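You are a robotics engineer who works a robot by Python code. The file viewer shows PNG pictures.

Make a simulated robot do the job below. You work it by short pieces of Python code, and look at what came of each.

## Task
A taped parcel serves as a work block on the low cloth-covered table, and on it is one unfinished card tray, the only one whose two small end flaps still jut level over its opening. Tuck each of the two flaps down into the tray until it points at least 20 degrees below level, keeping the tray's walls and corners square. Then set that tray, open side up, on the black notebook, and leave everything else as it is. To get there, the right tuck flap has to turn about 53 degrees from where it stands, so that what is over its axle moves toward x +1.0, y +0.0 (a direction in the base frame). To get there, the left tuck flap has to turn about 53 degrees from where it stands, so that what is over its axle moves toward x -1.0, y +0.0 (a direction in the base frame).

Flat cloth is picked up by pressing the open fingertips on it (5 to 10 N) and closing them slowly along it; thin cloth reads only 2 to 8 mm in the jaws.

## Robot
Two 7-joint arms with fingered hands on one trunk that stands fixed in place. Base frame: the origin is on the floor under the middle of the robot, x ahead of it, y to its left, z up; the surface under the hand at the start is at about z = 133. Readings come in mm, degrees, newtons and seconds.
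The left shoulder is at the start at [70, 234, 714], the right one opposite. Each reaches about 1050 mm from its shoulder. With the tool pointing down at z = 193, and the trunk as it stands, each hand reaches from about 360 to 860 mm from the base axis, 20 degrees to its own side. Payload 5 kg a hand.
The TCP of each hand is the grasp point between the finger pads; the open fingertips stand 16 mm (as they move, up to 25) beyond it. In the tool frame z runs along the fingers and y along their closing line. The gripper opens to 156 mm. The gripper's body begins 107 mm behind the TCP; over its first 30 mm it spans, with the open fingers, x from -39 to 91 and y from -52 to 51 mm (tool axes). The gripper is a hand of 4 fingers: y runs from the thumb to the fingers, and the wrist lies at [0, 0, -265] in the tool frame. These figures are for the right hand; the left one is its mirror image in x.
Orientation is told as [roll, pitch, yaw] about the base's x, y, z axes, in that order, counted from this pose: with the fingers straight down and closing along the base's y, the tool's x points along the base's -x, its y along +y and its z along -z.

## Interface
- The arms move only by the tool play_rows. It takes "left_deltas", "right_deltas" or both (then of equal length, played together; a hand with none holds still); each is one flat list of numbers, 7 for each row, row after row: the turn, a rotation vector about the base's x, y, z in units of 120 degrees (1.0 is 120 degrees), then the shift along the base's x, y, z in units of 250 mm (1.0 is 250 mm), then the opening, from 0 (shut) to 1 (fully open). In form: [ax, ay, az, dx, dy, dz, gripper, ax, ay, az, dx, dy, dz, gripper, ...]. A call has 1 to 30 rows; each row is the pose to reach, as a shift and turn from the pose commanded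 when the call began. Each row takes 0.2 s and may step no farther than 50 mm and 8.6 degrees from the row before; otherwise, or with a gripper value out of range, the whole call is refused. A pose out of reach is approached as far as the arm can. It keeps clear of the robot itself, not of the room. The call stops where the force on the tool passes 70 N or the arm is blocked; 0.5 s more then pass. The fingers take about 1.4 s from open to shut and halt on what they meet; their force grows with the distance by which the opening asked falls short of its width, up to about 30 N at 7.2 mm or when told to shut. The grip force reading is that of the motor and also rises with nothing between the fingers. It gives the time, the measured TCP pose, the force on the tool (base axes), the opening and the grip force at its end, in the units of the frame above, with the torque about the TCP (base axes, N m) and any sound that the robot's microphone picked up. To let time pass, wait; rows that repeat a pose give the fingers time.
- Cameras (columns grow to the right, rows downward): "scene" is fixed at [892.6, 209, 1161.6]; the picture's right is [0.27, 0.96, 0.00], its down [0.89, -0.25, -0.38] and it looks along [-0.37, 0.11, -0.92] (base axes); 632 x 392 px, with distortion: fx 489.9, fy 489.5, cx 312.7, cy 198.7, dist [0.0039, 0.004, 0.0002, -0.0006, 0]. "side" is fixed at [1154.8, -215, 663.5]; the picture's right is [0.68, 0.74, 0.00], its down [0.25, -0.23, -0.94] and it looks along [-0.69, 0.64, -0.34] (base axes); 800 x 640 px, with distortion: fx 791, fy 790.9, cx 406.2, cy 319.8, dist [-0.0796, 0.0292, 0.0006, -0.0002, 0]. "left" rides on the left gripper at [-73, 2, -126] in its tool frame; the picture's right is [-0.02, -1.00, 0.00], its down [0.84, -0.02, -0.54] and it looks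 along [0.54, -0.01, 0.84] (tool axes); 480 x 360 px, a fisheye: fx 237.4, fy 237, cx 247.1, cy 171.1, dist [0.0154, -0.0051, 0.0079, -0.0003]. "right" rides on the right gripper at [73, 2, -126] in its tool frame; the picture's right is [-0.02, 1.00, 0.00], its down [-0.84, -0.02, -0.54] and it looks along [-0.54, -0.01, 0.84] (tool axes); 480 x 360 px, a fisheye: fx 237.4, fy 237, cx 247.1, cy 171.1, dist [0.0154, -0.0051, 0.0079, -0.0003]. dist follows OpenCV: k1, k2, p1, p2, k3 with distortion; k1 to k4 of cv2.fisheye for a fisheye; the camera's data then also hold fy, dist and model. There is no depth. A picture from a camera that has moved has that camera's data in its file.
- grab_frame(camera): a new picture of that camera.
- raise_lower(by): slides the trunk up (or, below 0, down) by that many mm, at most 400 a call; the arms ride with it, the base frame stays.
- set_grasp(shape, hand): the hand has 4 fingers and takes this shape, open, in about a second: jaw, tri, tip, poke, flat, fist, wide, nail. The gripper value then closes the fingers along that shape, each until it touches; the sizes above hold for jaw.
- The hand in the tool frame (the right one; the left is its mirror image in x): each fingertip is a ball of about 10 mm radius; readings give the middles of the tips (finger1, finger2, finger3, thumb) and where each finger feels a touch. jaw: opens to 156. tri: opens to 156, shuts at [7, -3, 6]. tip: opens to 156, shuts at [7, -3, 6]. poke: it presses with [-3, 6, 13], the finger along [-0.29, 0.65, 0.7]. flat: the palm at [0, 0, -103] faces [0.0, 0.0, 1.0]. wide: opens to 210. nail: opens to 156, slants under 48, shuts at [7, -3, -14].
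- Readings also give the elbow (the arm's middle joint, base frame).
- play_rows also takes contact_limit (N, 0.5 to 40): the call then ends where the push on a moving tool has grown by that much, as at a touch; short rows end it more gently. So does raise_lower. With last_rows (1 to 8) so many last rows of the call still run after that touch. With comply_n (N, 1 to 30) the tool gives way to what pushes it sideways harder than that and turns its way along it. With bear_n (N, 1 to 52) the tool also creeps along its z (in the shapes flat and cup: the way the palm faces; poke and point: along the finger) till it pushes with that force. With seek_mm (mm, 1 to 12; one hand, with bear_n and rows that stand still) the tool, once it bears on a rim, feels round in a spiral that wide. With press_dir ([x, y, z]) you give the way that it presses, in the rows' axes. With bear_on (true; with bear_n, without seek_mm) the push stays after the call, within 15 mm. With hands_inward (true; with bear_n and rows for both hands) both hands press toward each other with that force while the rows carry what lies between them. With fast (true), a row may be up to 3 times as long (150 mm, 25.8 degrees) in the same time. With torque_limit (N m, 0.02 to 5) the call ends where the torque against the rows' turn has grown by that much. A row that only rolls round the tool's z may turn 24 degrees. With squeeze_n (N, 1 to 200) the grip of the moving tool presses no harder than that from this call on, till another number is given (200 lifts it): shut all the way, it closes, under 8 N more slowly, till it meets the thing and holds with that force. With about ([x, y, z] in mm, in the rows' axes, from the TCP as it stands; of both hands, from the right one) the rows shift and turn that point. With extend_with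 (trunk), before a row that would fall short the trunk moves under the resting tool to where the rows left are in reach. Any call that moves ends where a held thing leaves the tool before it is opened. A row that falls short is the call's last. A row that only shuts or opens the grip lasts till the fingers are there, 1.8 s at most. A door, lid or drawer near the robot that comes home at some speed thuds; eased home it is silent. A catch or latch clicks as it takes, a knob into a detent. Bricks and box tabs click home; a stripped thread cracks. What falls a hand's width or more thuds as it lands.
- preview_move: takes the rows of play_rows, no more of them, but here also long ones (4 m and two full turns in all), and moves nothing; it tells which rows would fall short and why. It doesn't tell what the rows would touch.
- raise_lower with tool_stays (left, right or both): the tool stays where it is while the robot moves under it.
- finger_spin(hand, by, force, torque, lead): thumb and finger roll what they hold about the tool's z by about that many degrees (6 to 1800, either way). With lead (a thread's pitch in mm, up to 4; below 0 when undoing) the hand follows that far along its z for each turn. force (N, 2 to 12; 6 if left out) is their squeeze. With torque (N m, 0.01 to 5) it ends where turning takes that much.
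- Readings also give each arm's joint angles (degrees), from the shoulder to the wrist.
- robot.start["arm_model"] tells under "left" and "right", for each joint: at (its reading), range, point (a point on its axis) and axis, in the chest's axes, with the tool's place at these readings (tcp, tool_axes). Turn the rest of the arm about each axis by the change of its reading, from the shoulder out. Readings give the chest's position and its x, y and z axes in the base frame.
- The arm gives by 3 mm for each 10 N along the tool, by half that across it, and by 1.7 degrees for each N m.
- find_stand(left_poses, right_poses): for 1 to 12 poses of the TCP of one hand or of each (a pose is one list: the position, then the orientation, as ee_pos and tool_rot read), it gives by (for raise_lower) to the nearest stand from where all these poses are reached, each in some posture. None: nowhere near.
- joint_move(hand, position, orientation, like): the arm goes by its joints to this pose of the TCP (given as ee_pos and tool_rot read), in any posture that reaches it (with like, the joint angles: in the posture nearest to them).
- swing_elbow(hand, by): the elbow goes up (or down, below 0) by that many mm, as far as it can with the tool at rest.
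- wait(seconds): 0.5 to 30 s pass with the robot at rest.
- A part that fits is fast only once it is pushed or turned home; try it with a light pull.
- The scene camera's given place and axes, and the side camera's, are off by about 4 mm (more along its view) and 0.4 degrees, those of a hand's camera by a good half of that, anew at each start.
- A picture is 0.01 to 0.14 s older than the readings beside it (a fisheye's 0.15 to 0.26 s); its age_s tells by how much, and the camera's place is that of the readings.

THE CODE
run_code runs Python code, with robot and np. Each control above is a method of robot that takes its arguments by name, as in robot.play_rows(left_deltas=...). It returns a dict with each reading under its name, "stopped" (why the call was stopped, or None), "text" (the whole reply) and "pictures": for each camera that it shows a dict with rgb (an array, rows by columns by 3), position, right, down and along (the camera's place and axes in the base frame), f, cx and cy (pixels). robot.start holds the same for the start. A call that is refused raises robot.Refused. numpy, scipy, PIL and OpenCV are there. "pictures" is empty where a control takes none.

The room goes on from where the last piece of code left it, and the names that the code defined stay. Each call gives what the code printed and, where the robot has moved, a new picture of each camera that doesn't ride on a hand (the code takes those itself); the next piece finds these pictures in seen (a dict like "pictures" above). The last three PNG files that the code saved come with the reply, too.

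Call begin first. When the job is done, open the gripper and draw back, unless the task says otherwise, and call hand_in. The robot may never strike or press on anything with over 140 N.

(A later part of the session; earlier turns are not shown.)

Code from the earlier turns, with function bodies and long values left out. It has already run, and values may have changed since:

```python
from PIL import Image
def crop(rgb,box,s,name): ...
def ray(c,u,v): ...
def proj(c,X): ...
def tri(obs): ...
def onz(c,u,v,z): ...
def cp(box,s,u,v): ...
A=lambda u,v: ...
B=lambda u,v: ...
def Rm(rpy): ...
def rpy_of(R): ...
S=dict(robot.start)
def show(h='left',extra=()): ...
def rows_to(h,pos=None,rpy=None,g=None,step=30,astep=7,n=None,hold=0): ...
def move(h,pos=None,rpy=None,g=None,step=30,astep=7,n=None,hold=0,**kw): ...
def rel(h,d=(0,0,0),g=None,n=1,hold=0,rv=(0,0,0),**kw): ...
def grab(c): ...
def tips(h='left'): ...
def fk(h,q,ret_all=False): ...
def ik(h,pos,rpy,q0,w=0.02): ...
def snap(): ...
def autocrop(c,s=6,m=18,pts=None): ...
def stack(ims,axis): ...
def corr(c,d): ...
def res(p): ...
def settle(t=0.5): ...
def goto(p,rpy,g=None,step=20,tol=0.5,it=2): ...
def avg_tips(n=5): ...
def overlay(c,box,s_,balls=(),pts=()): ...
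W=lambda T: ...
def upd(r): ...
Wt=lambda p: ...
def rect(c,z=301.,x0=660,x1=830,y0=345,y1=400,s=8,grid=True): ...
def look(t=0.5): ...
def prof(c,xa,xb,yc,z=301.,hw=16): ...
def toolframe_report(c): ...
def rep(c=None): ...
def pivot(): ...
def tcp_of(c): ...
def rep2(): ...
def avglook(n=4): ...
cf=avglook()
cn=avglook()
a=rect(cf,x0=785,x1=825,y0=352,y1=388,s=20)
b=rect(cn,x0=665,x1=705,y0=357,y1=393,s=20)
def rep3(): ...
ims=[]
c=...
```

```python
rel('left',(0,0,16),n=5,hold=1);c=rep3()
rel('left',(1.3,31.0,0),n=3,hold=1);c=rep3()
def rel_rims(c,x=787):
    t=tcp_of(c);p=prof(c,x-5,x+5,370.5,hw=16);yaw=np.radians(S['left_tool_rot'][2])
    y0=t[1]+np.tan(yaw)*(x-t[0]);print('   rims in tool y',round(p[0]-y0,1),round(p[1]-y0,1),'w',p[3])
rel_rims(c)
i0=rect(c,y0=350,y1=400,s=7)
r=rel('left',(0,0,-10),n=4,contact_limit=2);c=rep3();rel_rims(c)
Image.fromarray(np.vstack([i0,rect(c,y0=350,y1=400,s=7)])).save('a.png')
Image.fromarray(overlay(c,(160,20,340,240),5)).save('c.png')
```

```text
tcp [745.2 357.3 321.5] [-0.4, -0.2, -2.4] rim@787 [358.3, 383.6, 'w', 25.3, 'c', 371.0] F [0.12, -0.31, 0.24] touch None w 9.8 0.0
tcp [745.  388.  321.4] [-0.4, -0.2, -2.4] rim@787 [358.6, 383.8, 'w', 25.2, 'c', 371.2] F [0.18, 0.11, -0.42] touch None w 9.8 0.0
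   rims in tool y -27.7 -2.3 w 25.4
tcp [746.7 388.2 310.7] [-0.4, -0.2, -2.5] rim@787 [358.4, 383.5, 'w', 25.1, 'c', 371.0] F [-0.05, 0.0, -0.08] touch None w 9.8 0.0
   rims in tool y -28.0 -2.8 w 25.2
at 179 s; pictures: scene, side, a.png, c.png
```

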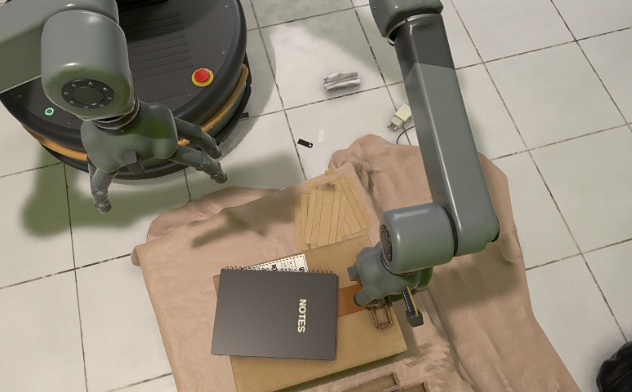

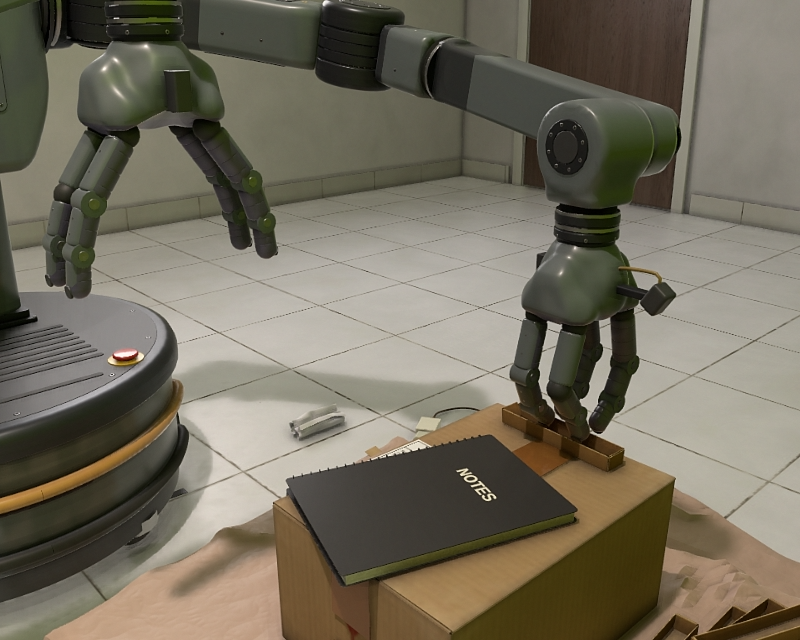

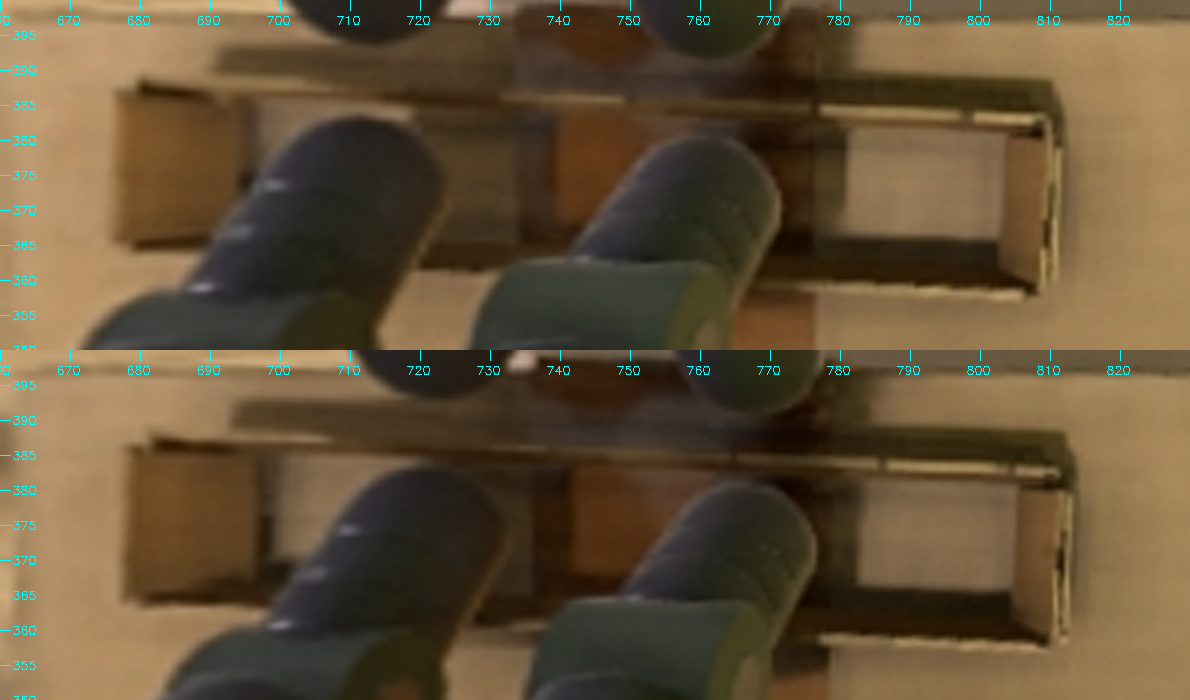

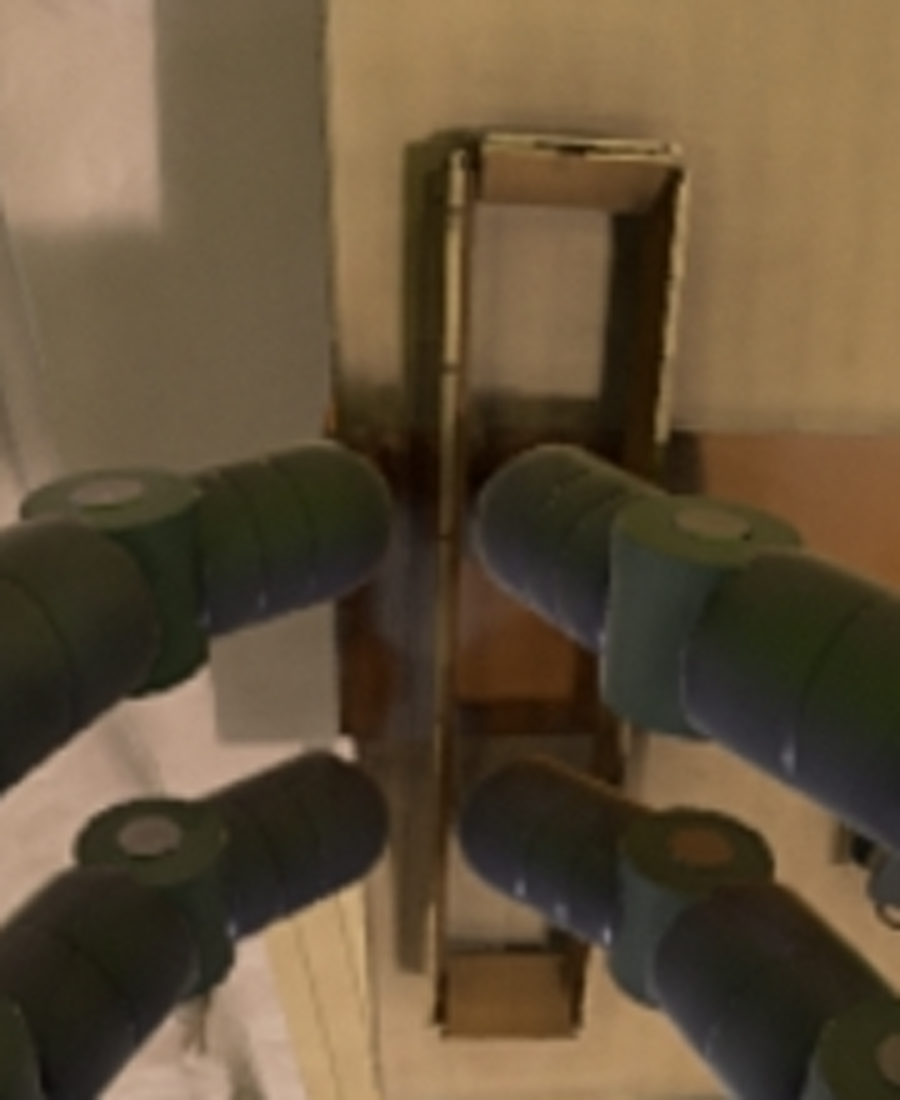

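```python
ims=[]
for dz in (-2.5,-1.2,-1.0,-1.0,-0.8,-0.8):
    r=rel('left',(0,0,dz),n=3,contact_limit=2.5);c=rep3();rel_rims(c);ims.append(rect(c,y0=350,y1=400,s=7))
    w=prof(c,782,792,370.5,hw=16)[3]
    if r['stopped'] or w>26.3: print(r['stopped']);break
Image.fromarray(np.vstack(ims[-3:])).save('a.png')
Image.fromarray(overlay(c,(160,20,340,240),5)).save('c.png')
```

```text
tcp [747.1 389.7 308.2] [-0.4, -0.2, -2.5] rim@787 [360.0, 384.7, 'w', 24.7, 'c', 372.4] F [-0.24, 0.26, -0.07] touch None w 9.8 0.1
   rims in tool y -27.9 -2.8 w 25.1
tcp [747.3 388.  307.8] [-0.4, -0.2, -2.5] rim@787 [358.2, 383.6, 'w', 25.4, 'c', 370.9] F [-0.2, -0.03, 0.12] touch None w 9.8 0.1
   rims in tool y -28.0 -2.5 w 25.5
tcp [747.1 387.9 307.6] [-0.5, -0.1, -2.5] rim@787 [358.2, 383.5, 'w', 25.3, 'c', 370.9] F [-0.43, -0.02, 0.54] touch None w 9.8 0.0
   rims in tool y -27.9 -2.6 w 25.3
tcp [746.9 387.9 305.9] [-0.5, -0.1, -2.5] rim@787 [356.7, 382.1, 'w', 25.4, 'c', 369.4] F [0.15, -0.07, 0.17] touch None w 9.8 0.1
   rims in tool y -29.4 -4.0 w 25.4
tcp [746.9 388.  305.9] [-0.5, -0.1, -2.5] rim@787 [356.8, 382.2, 'w', 25.4, 'c', 369.5] F [-0.26, 0.56, -0.21] touch None w 9.8 0.0
   rims in tool y -29.4 -4.0 w 25.4
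tcp [746.4 387.7 303.6] [-0.5, -0.1, -2.5] rim@787 [356.0, 381.8, 'w', 25.8, 'c', 368.9] F [-0.31, 0.22, 0.67] touch [None, None, [22.3, -23.7, 4.2], None] w 9.8 0.0
   rims in tool y -29.9 -4.1 w 25.8
at 187 s; pictures: scene, side, a.png, c.png
```

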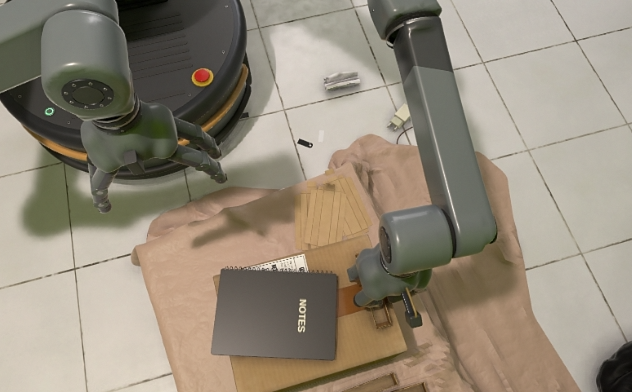

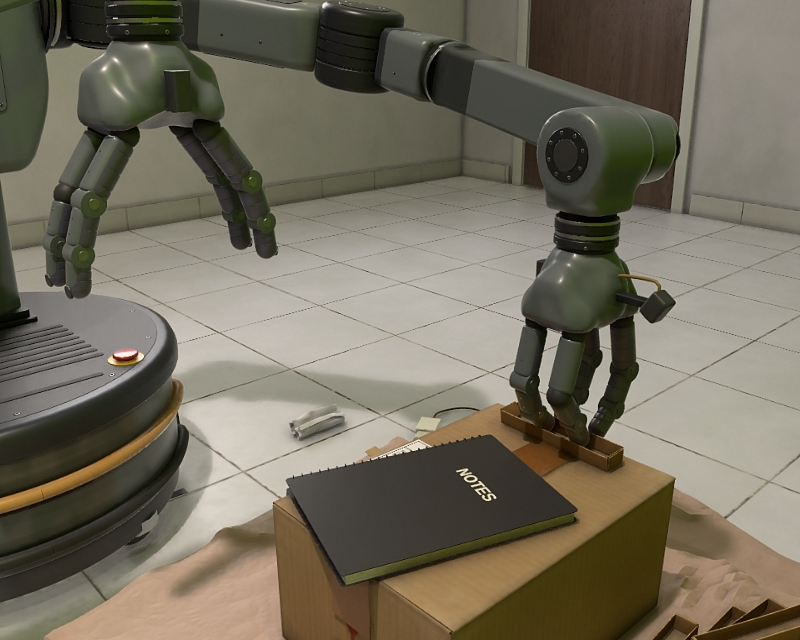

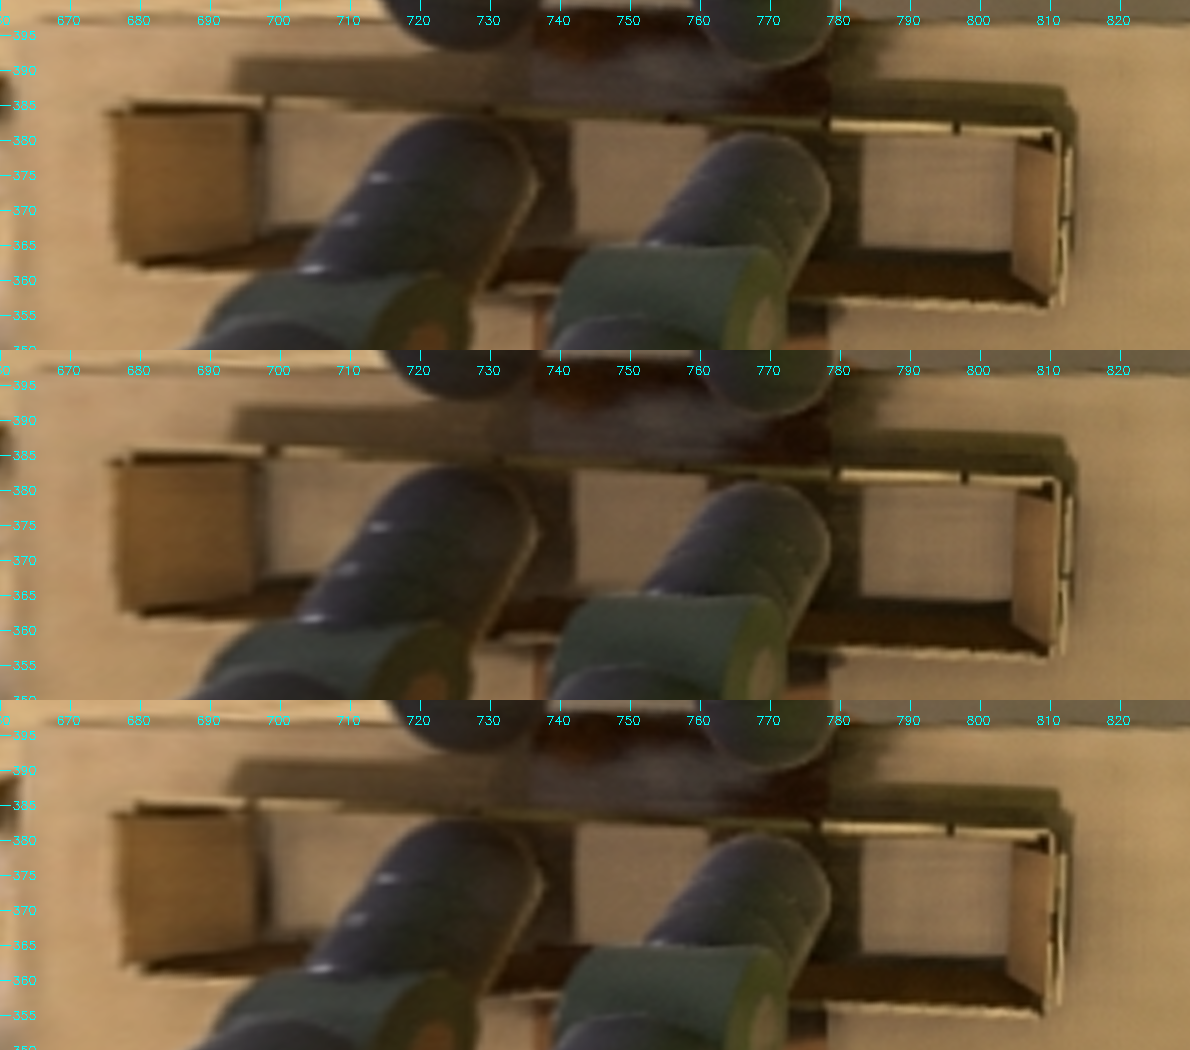

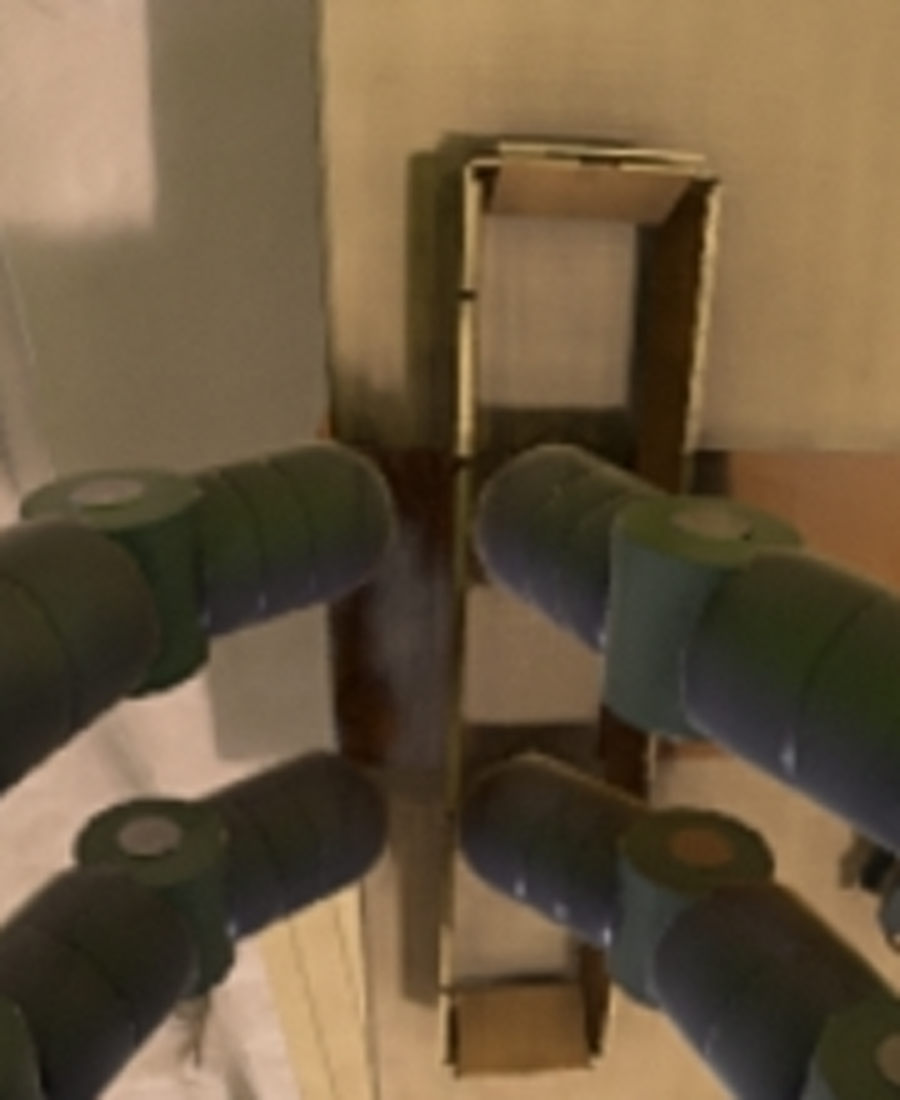

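```python
for dz in (-0.8,-0.6):
    r=rel('left',(0,0,dz),n=3,contact_limit=2.5);c=rep3();rel_rims(c)
    w=prof(c,782,792,369.5,hw=16)[3]
    if r['stopped'] or w>26.3: print(r['stopped']);break
rel('left',(0,0.3,3),n=4,hold=1)
rel('left',(0,0,19),n=6,hold=1);c=rep3();rel_rims(c)
rel('left',(-1.5,-17.5,0),g=40/156,n=3,hold=2)
c=avglook(3);print(tcp_of(c).round(1));rel_rims(c);rel_rims(c,703)
Image.fromarray(rect(c)).save('a.png')
Image.fromarray(rect(c,x0=785,x1=825,y0=350,y1=388,s=20)).save('b.png')
```

```text
tcp [745.8 389.  303.3] [-0.5, -0.1, -2.5] rim@787 [354.8, 383.0, 'w', 28.2, 'c', 368.9] F [0.03, 0.18, 0.42] touch None w 10.4 0.1
   rims in tool y -32.1 -4.2 w 27.9
None
tcp [748.2 389.  325.3] [-0.4, -0.3, -2.3] rim@787 [355.4, 383.3, 'w', 27.9, 'c', 369.4] F [-0.16, -0.04, 0.08] touch None w 10.5 0.0
   rims in tool y -32.1 -4.2 w 27.9
[744.4 370.8 326. ]
   rims in tool y -14.5 13.6 w 28.1
   rims in tool y -15.8 12.2 w 28.0
at 194 s; pictures: scene, side, a.png, b.png
```

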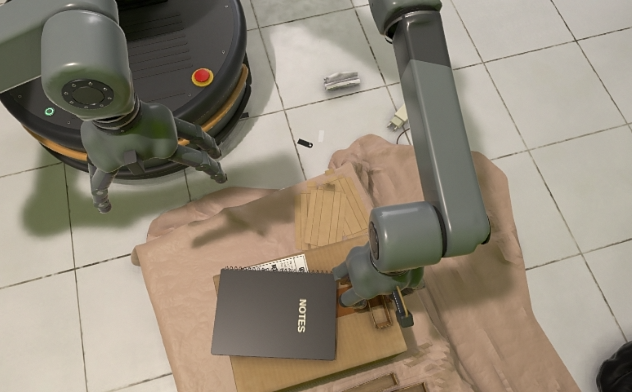

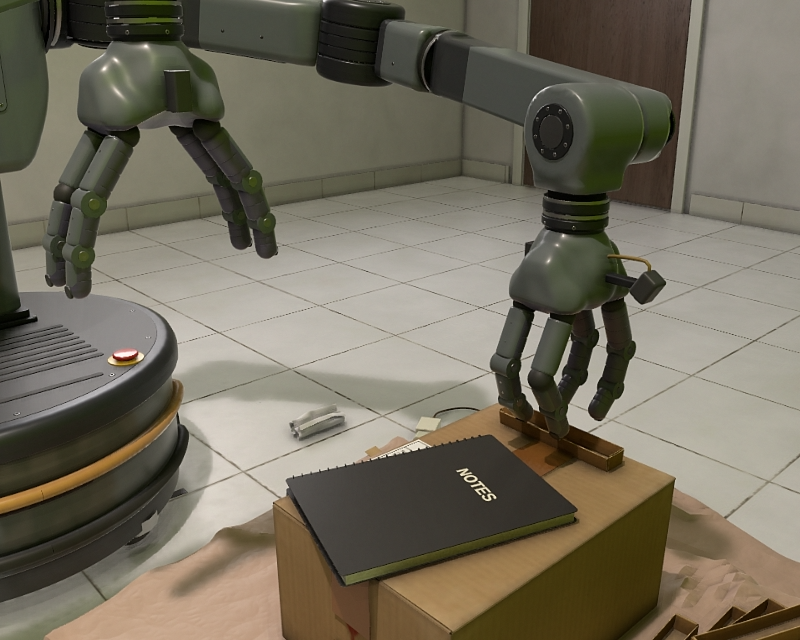

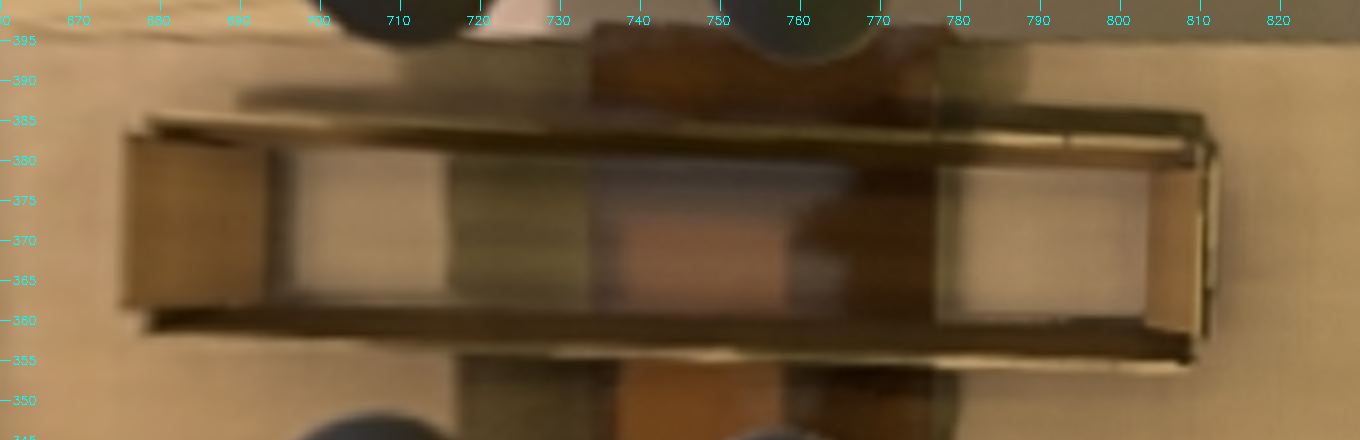

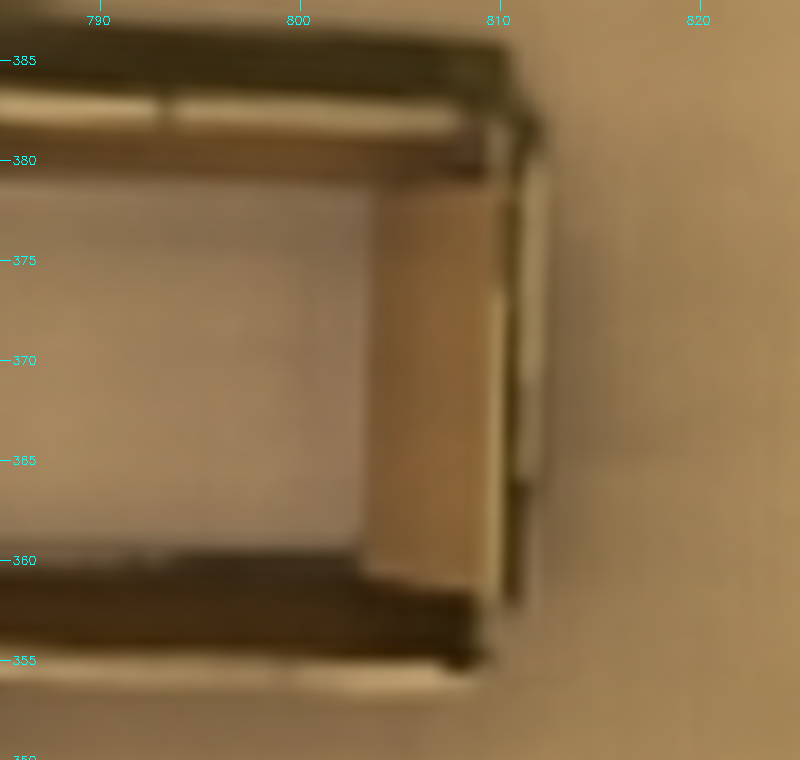

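```python
rel('left',(-0.3,-0.8,-14),rv=(0,0,0.7),n=4,hold=1)
r=rel('left',(0,0,-9),n=6,contact_limit=2);print(r['stopped']);c=rep3();rel_rims(c)
rel('left',g=31/156,hold=3,squeeze_n=2);c=rep3();rel_rims(c)
i0=rect(c)
rel('left',g=25.3/156,hold=3,squeeze_n=2);show(extra=('fingertips','touch'));c=rep3();rel_rims(c)
Image.fromarray(np.vstack([i0,rect(c)])).save('a.png')
Image.fromarray(overlay(grab('side'),(490,385,640,480),7)).save('b.png')
```

```text
None
tcp [745.5 371.  302.4] [-0.4, -0.2, -1.9] rim@787 [355.3, 383.2, 'w', 27.9, 'c', 369.3] F [-0.12, 0.35, 0.42] touch None w 40.4 0.1
   rims in tool y -14.2 13.7 w 27.9
tcp [745.5 371.  302.5] [-0.4, -0.2, -1.9] rim@787 [355.3, 383.2, 'w', 27.9, 'c', 369.3] F [-0.26, -0.02, -0.1] touch None w 31.6 0.0
   rims in tool y -14.3 13.6 w 27.9
t 200.7 stop None pos [744.1, 369.8, 303.1] rot [-0.4, -0.2, -1.9] F [0.3, -0.3, -0.1] w 28.7 gf 1.7 ('fingertips', [[-22.0, 21.4, 5.4], [22.4, 21.0, 4.9], [22.5, -22.7, 4.9], [-21.7, -21.3, 4.2]]) ('touch', None)
tcp [745.5 371.  302.5] [-0.4, -0.2, -1.9] rim@787 [356.1, 378.8, 'w', 22.7, 'c', 367.5] F [-0.05, 0.27, -0.5] touch None w 28.7 2.3
   rims in tool y -13.5 9.2 w 22.7
at 201 s; pictures: scene, side, a.png, b.png
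```

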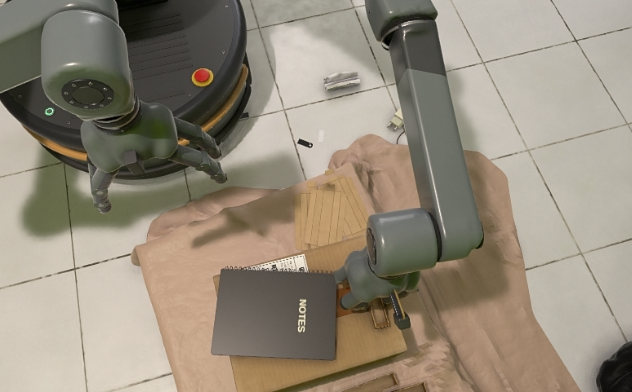

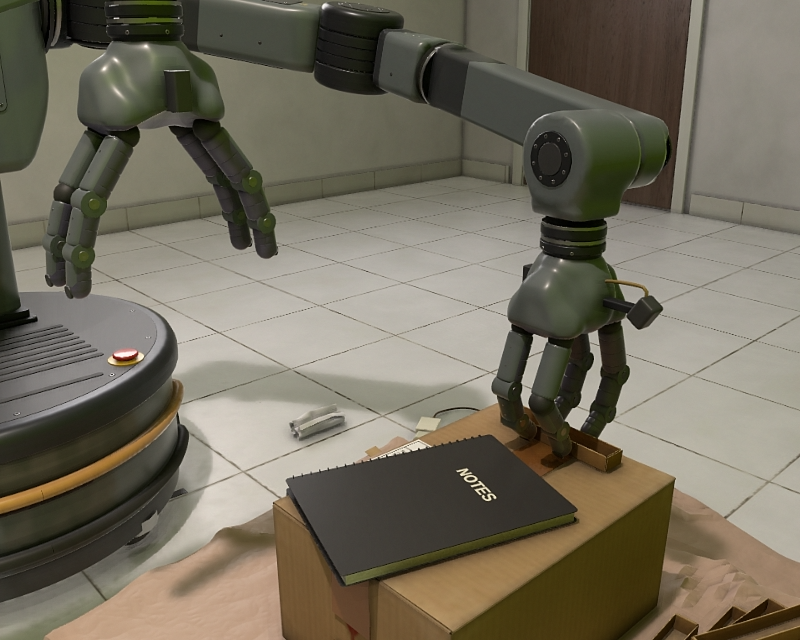

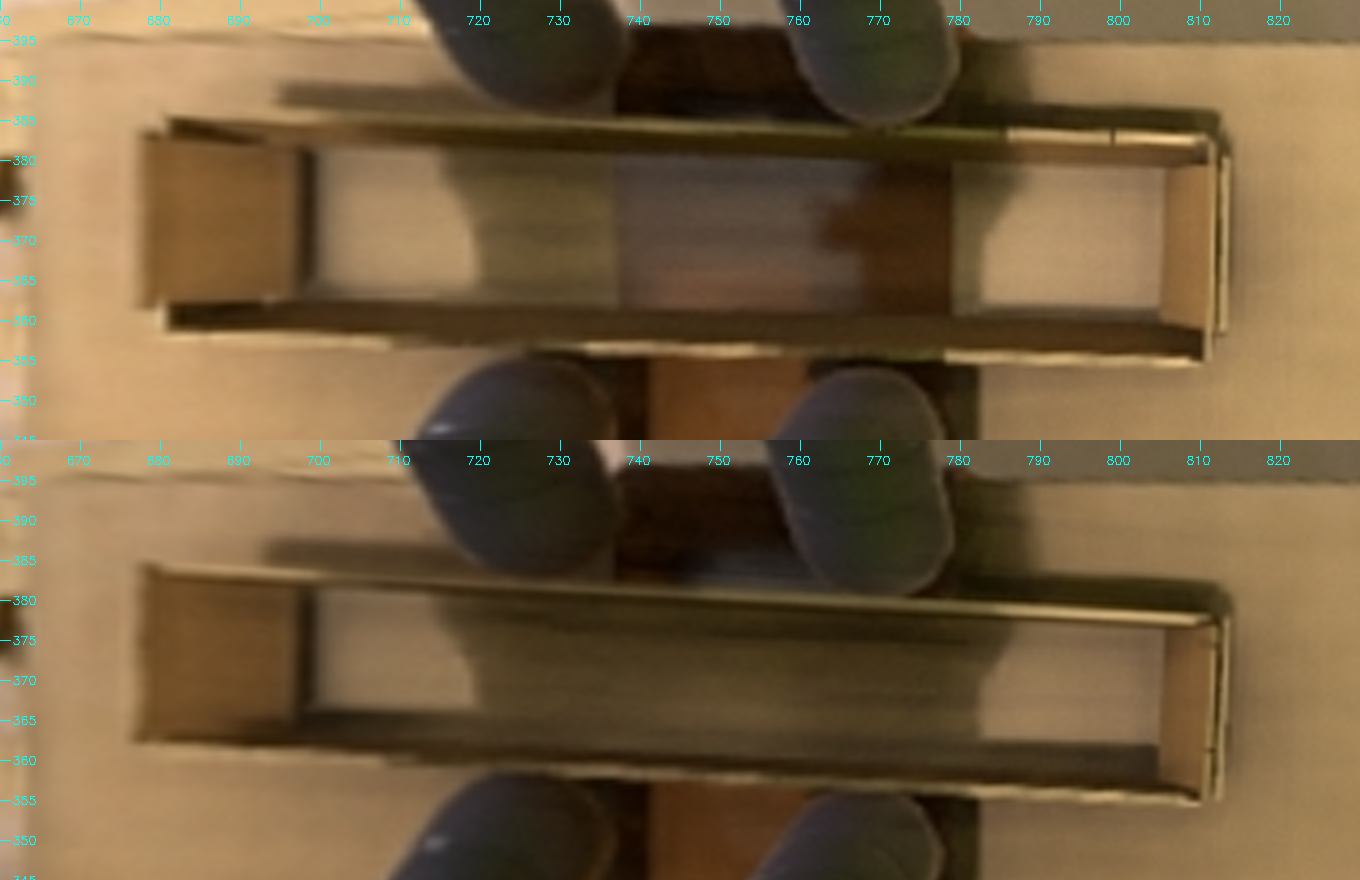

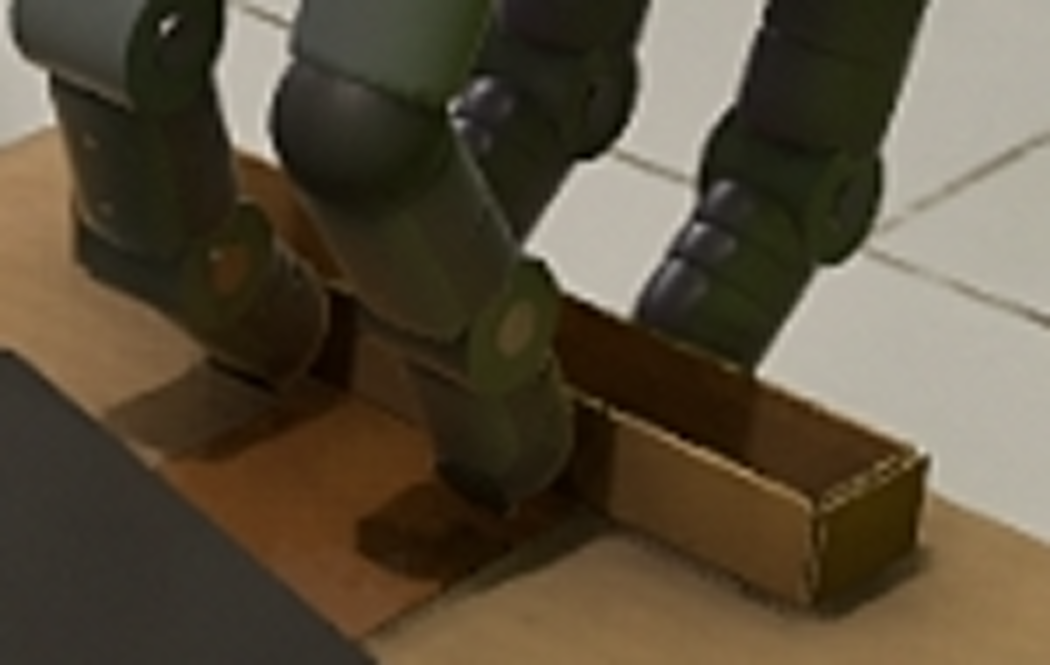

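```python
sv=[overlay(grab('side'),(490,385,640,480),6)]
rel('left',(0,0,6),n=4,hold=1);c=rep3();show(extra=('fingertips','touch'))
sv.append(overlay(grab('side'),(490,385,640,480),6));i0=rect(c,z=307)
print(prof(c,782,792,368,z=307))
settle(3);c=rep3();print(prof(c,782,792,368,z=307))
sv.append(overlay(grab('side'),(490,385,640,480),6))
Image.fromarray(np.vstack([i0,rect(c,z=307)])).save('a.png')
Image.fromarray(np.vstack(sv)).save('b.png')
```

```text
tcp [744.2 370.6 308.4] [-0.4, -0.2, -1.9] rim@787 [354.8, 378.7, 'w', 23.9, 'c', 366.8] F [-0.17, 0.07, -0.28] touch None w 28.7 1.6
t 202.8 stop None pos [743.8, 367.8, 307.0] rot [-0.4, -0.2, -1.9] F [0.0, -0.2, 0.1] w 28.7 gf 1.6 ('fingertips', [[-22.0, 21.4, 5.4], [22.4, 21.0, 4.9], [22.5, -22.7, 4.9], [-21.7, -21.3, 4.2]]) ('touch', None)
(np.float64(355.7), np.float64(378.4), 'w', np.float64(22.7), 'c', np.float64(367.1))
tcp [744.2 370.5 308.4] [-0.4, -0.2, -1.9] rim@787 [355.3, 377.9, 'w', 22.6, 'c', 366.6] F [-0.21, 0.12, 0.26] touch None w 26.1 0.2
(np.float64(356.0), np.float64(377.5), 'w', np.float64(21.5), 'c', np.float64(366.8))
at 206 s; pictures: scene, side, a.png, b.png
```

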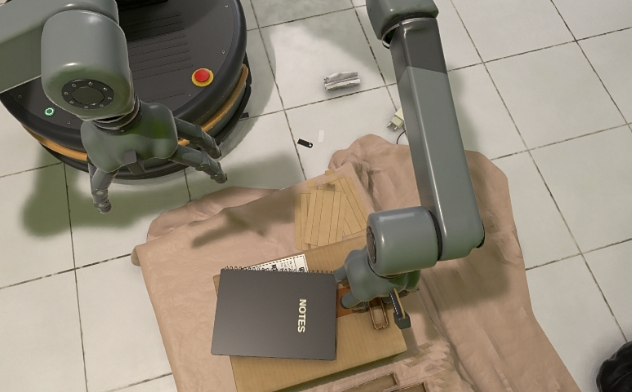

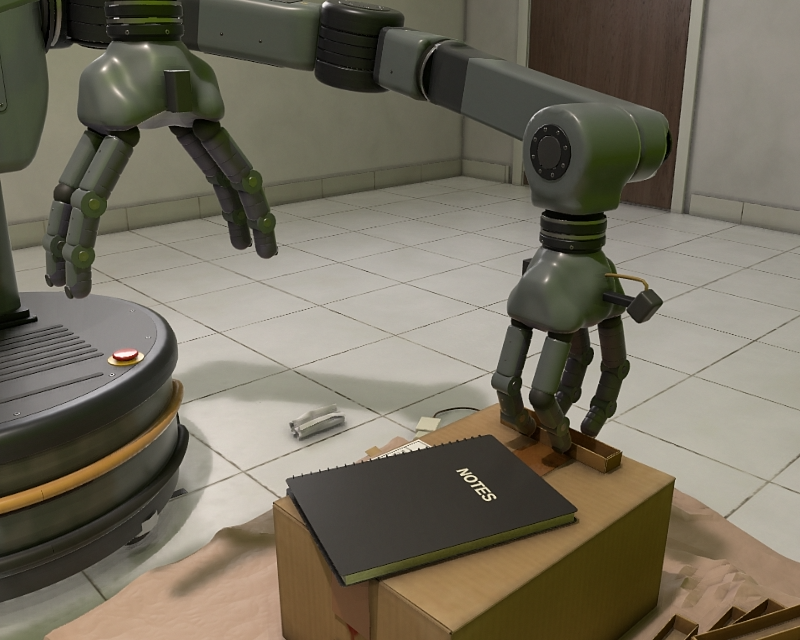

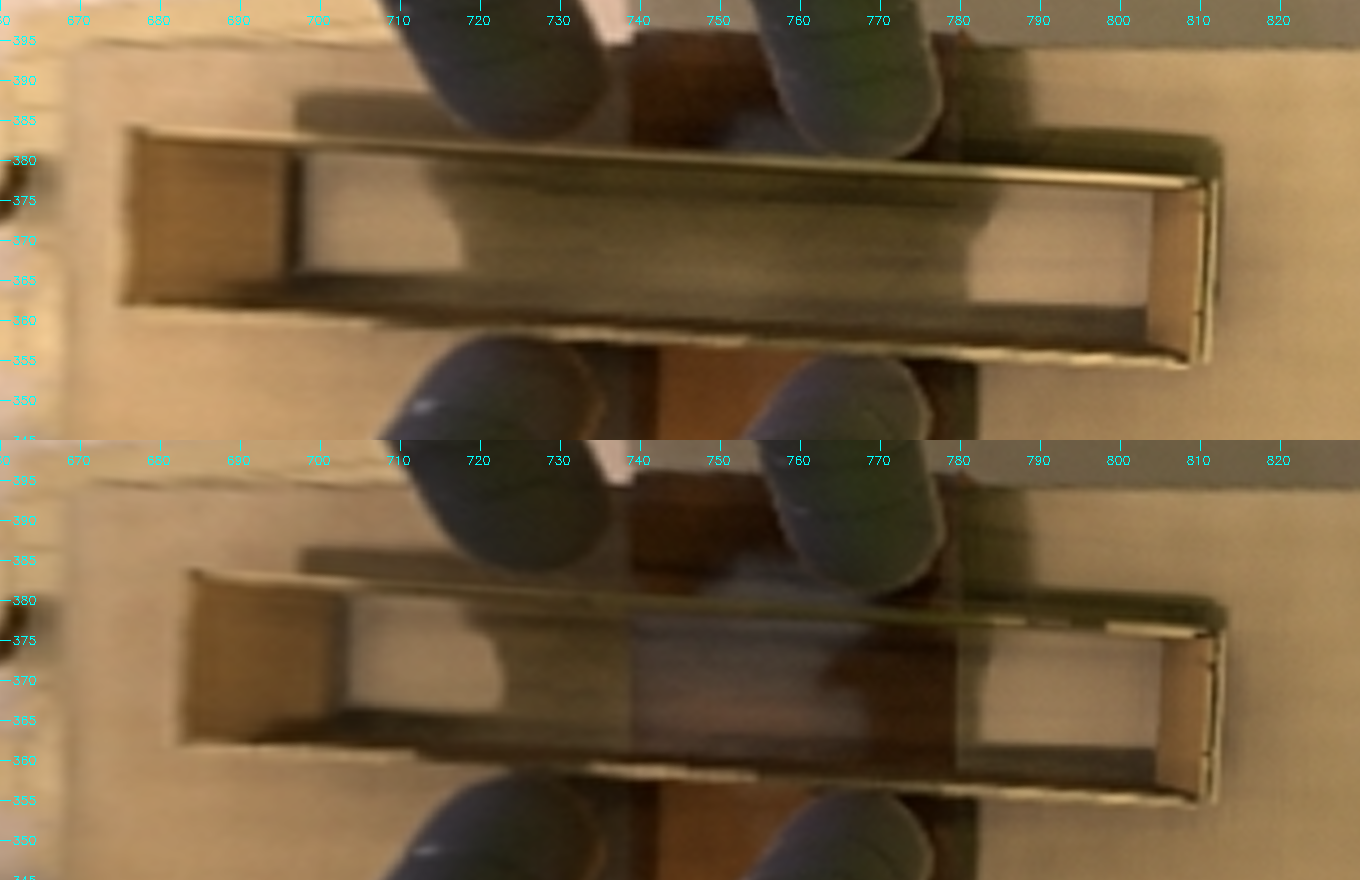

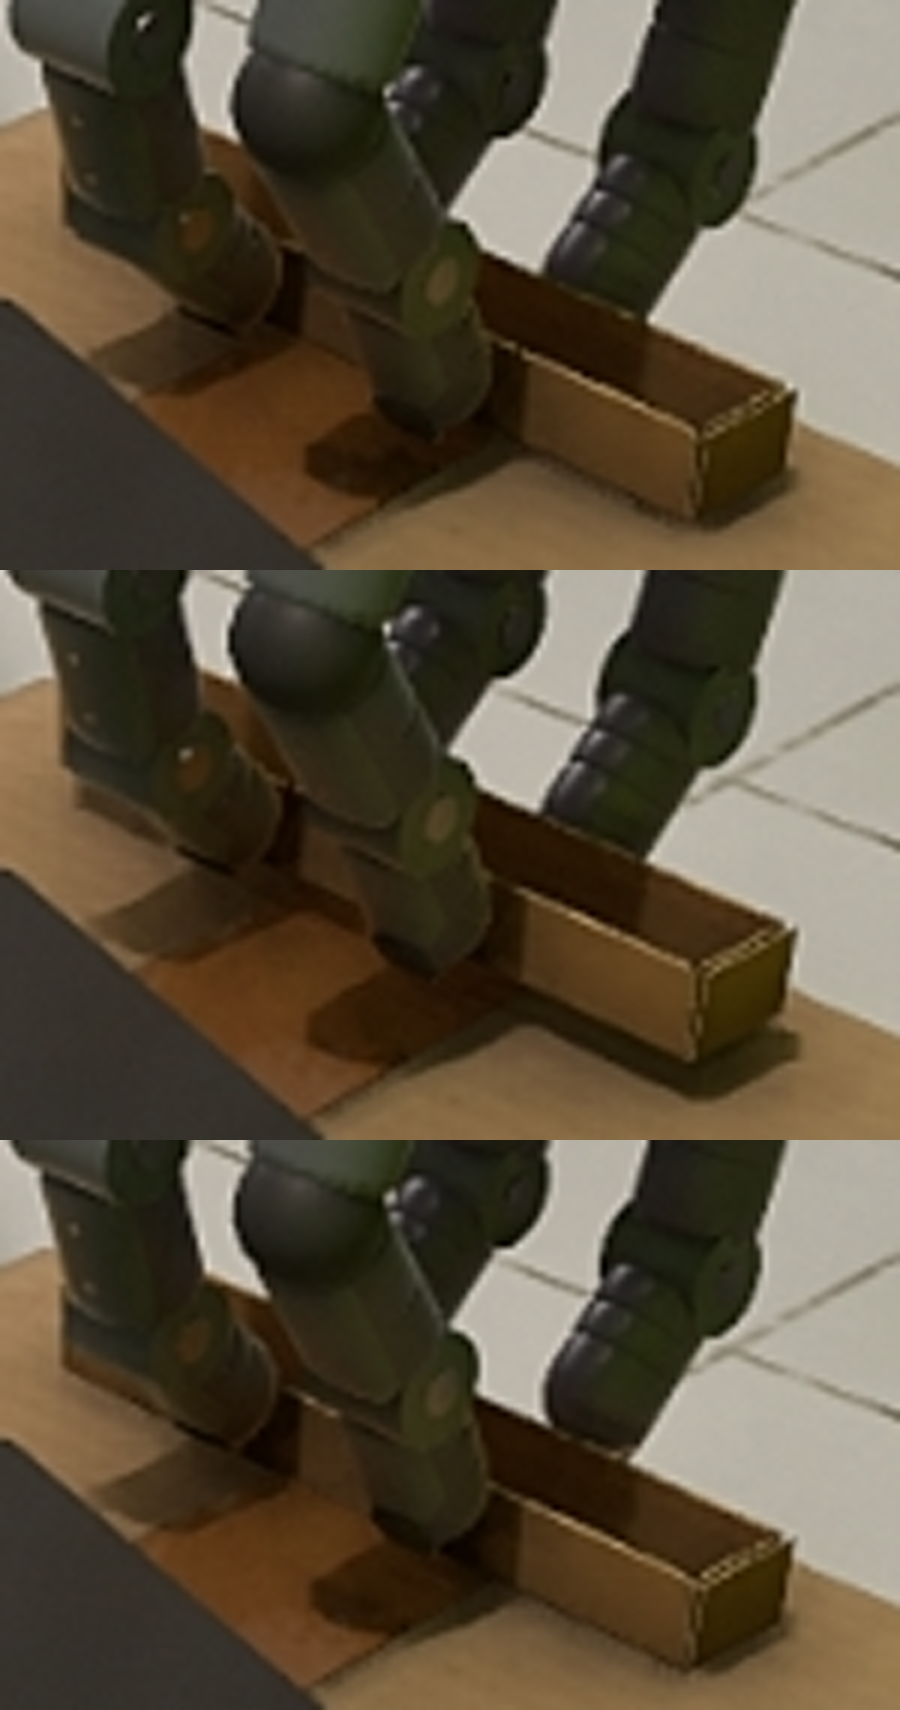

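```python
rel('left',g=30/156,hold=2)
r=rel('left',(0,-0.7,-6),rv=(0,0,-1.0),n=4,contact_limit=2);print(r['stopped']);c=rep3();rel_rims(c)
i0=rect(c)
rel('left',g=23.0/156,hold=3,squeeze_n=1.5);show(extra=('fingertips','touch'));c=rep3()
for k in range(3):
    settle(1.5);c=rep3();print(S['left_fingertips'])
Image.fromarray(np.vstack([i0,rect(c)])).save('a.png')
Image.fromarray(overlay(grab('side'),(490,385,640,480),7)).save('b.png')
```

```text
None
tcp [744.5 368.8 303.2] [-0.5, -0.1, -2.8] rim@787 [354.8, 376.9, 'w', 22.1, 'c', 365.9] F [0.14, 0.18, -0.16] touch None w 30.2 0.1
   rims in tool y -12.3 10.1 w 22.4
t 210.1 stop None pos [743.9, 368.7, 302.6] rot [-0.5, -0.3, -2.8] F [0.0, 0.2, -0.3] w 23.4 gf 0.2 ('fingertips', [[-21.9, 21.1, 6.3], [22.2, 21.2, 5.7], [21.6, -20.9, 6.3], [-22.1, -21.5, 6.0]]) ('touch', None)
tcp [745.  368.8 303. ] [-0.5, -0.3, -2.8] rim@787 [354.8, 377.1, 'w', 22.3, 'c', 366.0] F [0.17, 0.09, 0.11] touch None w 23.4 0.1
tcp [745.  368.8 303. ] [-0.5, -0.3, -2.8] rim@787 [354.8, 377.1, 'w', 22.3, 'c', 366.0] F [0.35, 0.16, -0.01] touch None w 23.4 0.1
[[-21.9, 21.1, 6.3], [22.2, 21.2, 5.7], [21.6, -20.9, 6.3], [-22.1, -21.5, 6.0]]
tcp [745.  368.8 303. ] [-0.5, -0.3, -2.8] rim@787 [354.8, 377.1, 'w', 22.3, 'c', 366.0] F [-0.23, 0.19, -0.29] touch None w 23.4 0.1
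[[-21.9, 21.1, 6.3], [22.2, 21.2, 5.7], [21.6, -20.9, 6.3], [-22.1, -21.5, 6.0]]
tcp [745.  368.8 303. ] [-0.5, -0.3, -2.8] rim@787 [354.8, 377.1, 'w', 22.3, 'c', 366.0] F [0.39, 0.1, -0.29] touch None w 23.4 0.0
[[-21.9, 21.1, 6.3], [22.2, 21.2, 5.7], [21.6, -20.9, 6.3], [-22.1, -21.5, 6.0]]
at 217 s; pictures: scene, side, a.png, b.png
```

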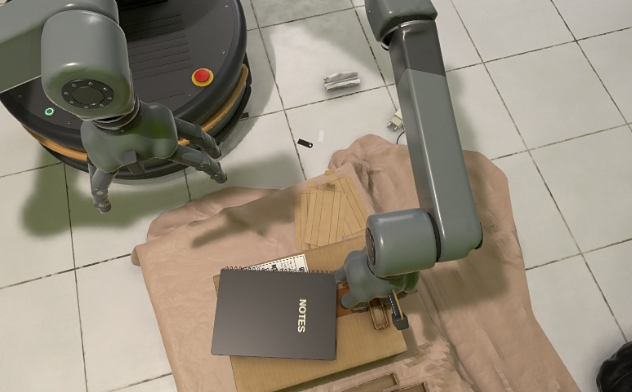

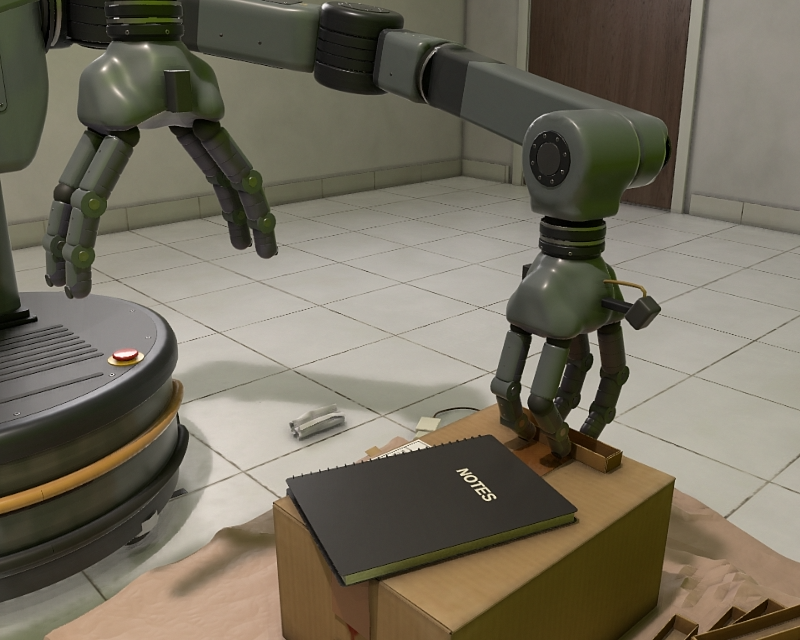

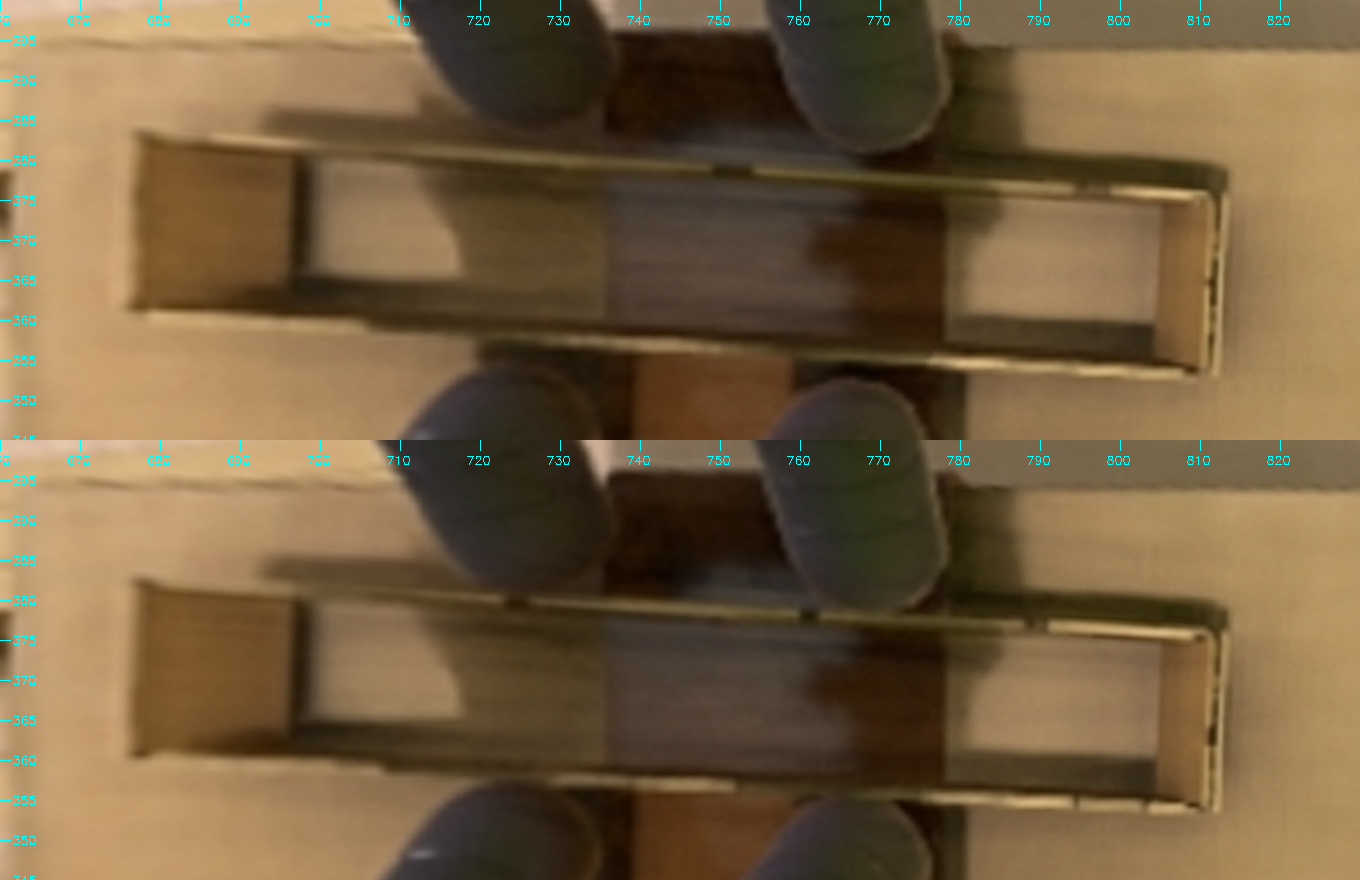

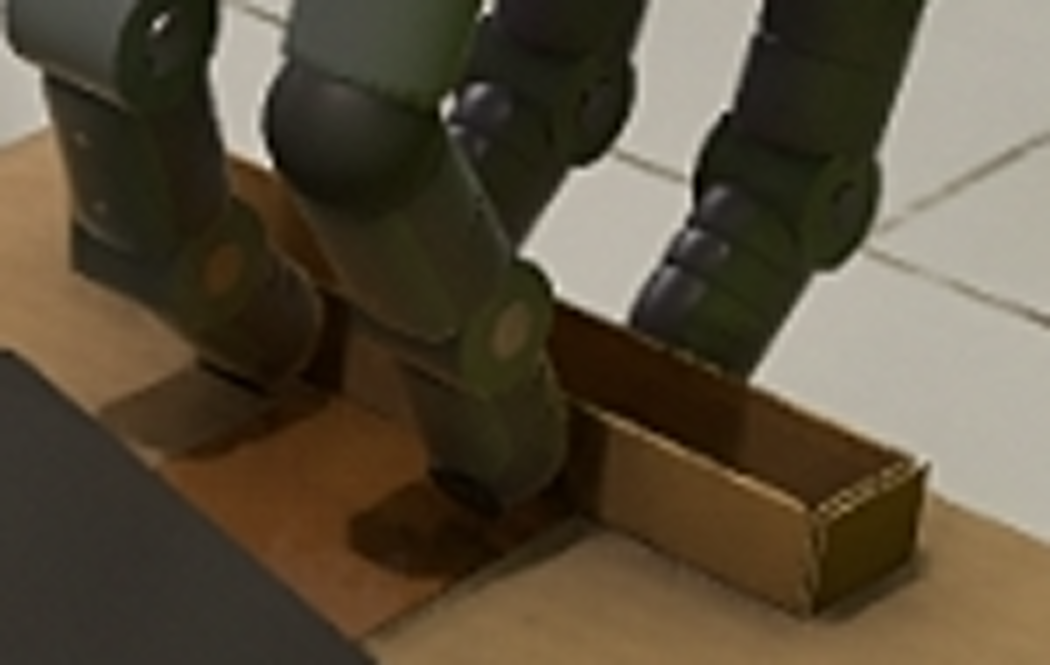

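```python
sv=[overlay(grab('side'),(540,415,640,480),8)]
rel('left',(0,0,3.5),n=4,hold=1);c=rep3()
sv.append(overlay(grab('side'),(540,415,640,480),8))
settle(4);c=rep3()
sv.append(overlay(grab('side'),(540,415,640,480),8))
Image.fromarray(np.vstack(sv)).save('b.png')
```

```text
tcp [745.9 369.2 305.8] [-0.5, -0.3, -2.8] rim@787 [355.5, 378.0, 'w', 22.5, 'c', 366.8] F [-0.23, 0.64, -0.19] touch None w 23.4 0.0
tcp [745.8 369.3 305.8] [-0.5, -0.3, -2.8] rim@787 [355.6, 378.0, 'w', 22.4, 'c', 366.8] F [-0.51, -0.13, 0.14] touch None w 23.4 0.1
at 223 s; pictures: scene, side, b.png
```

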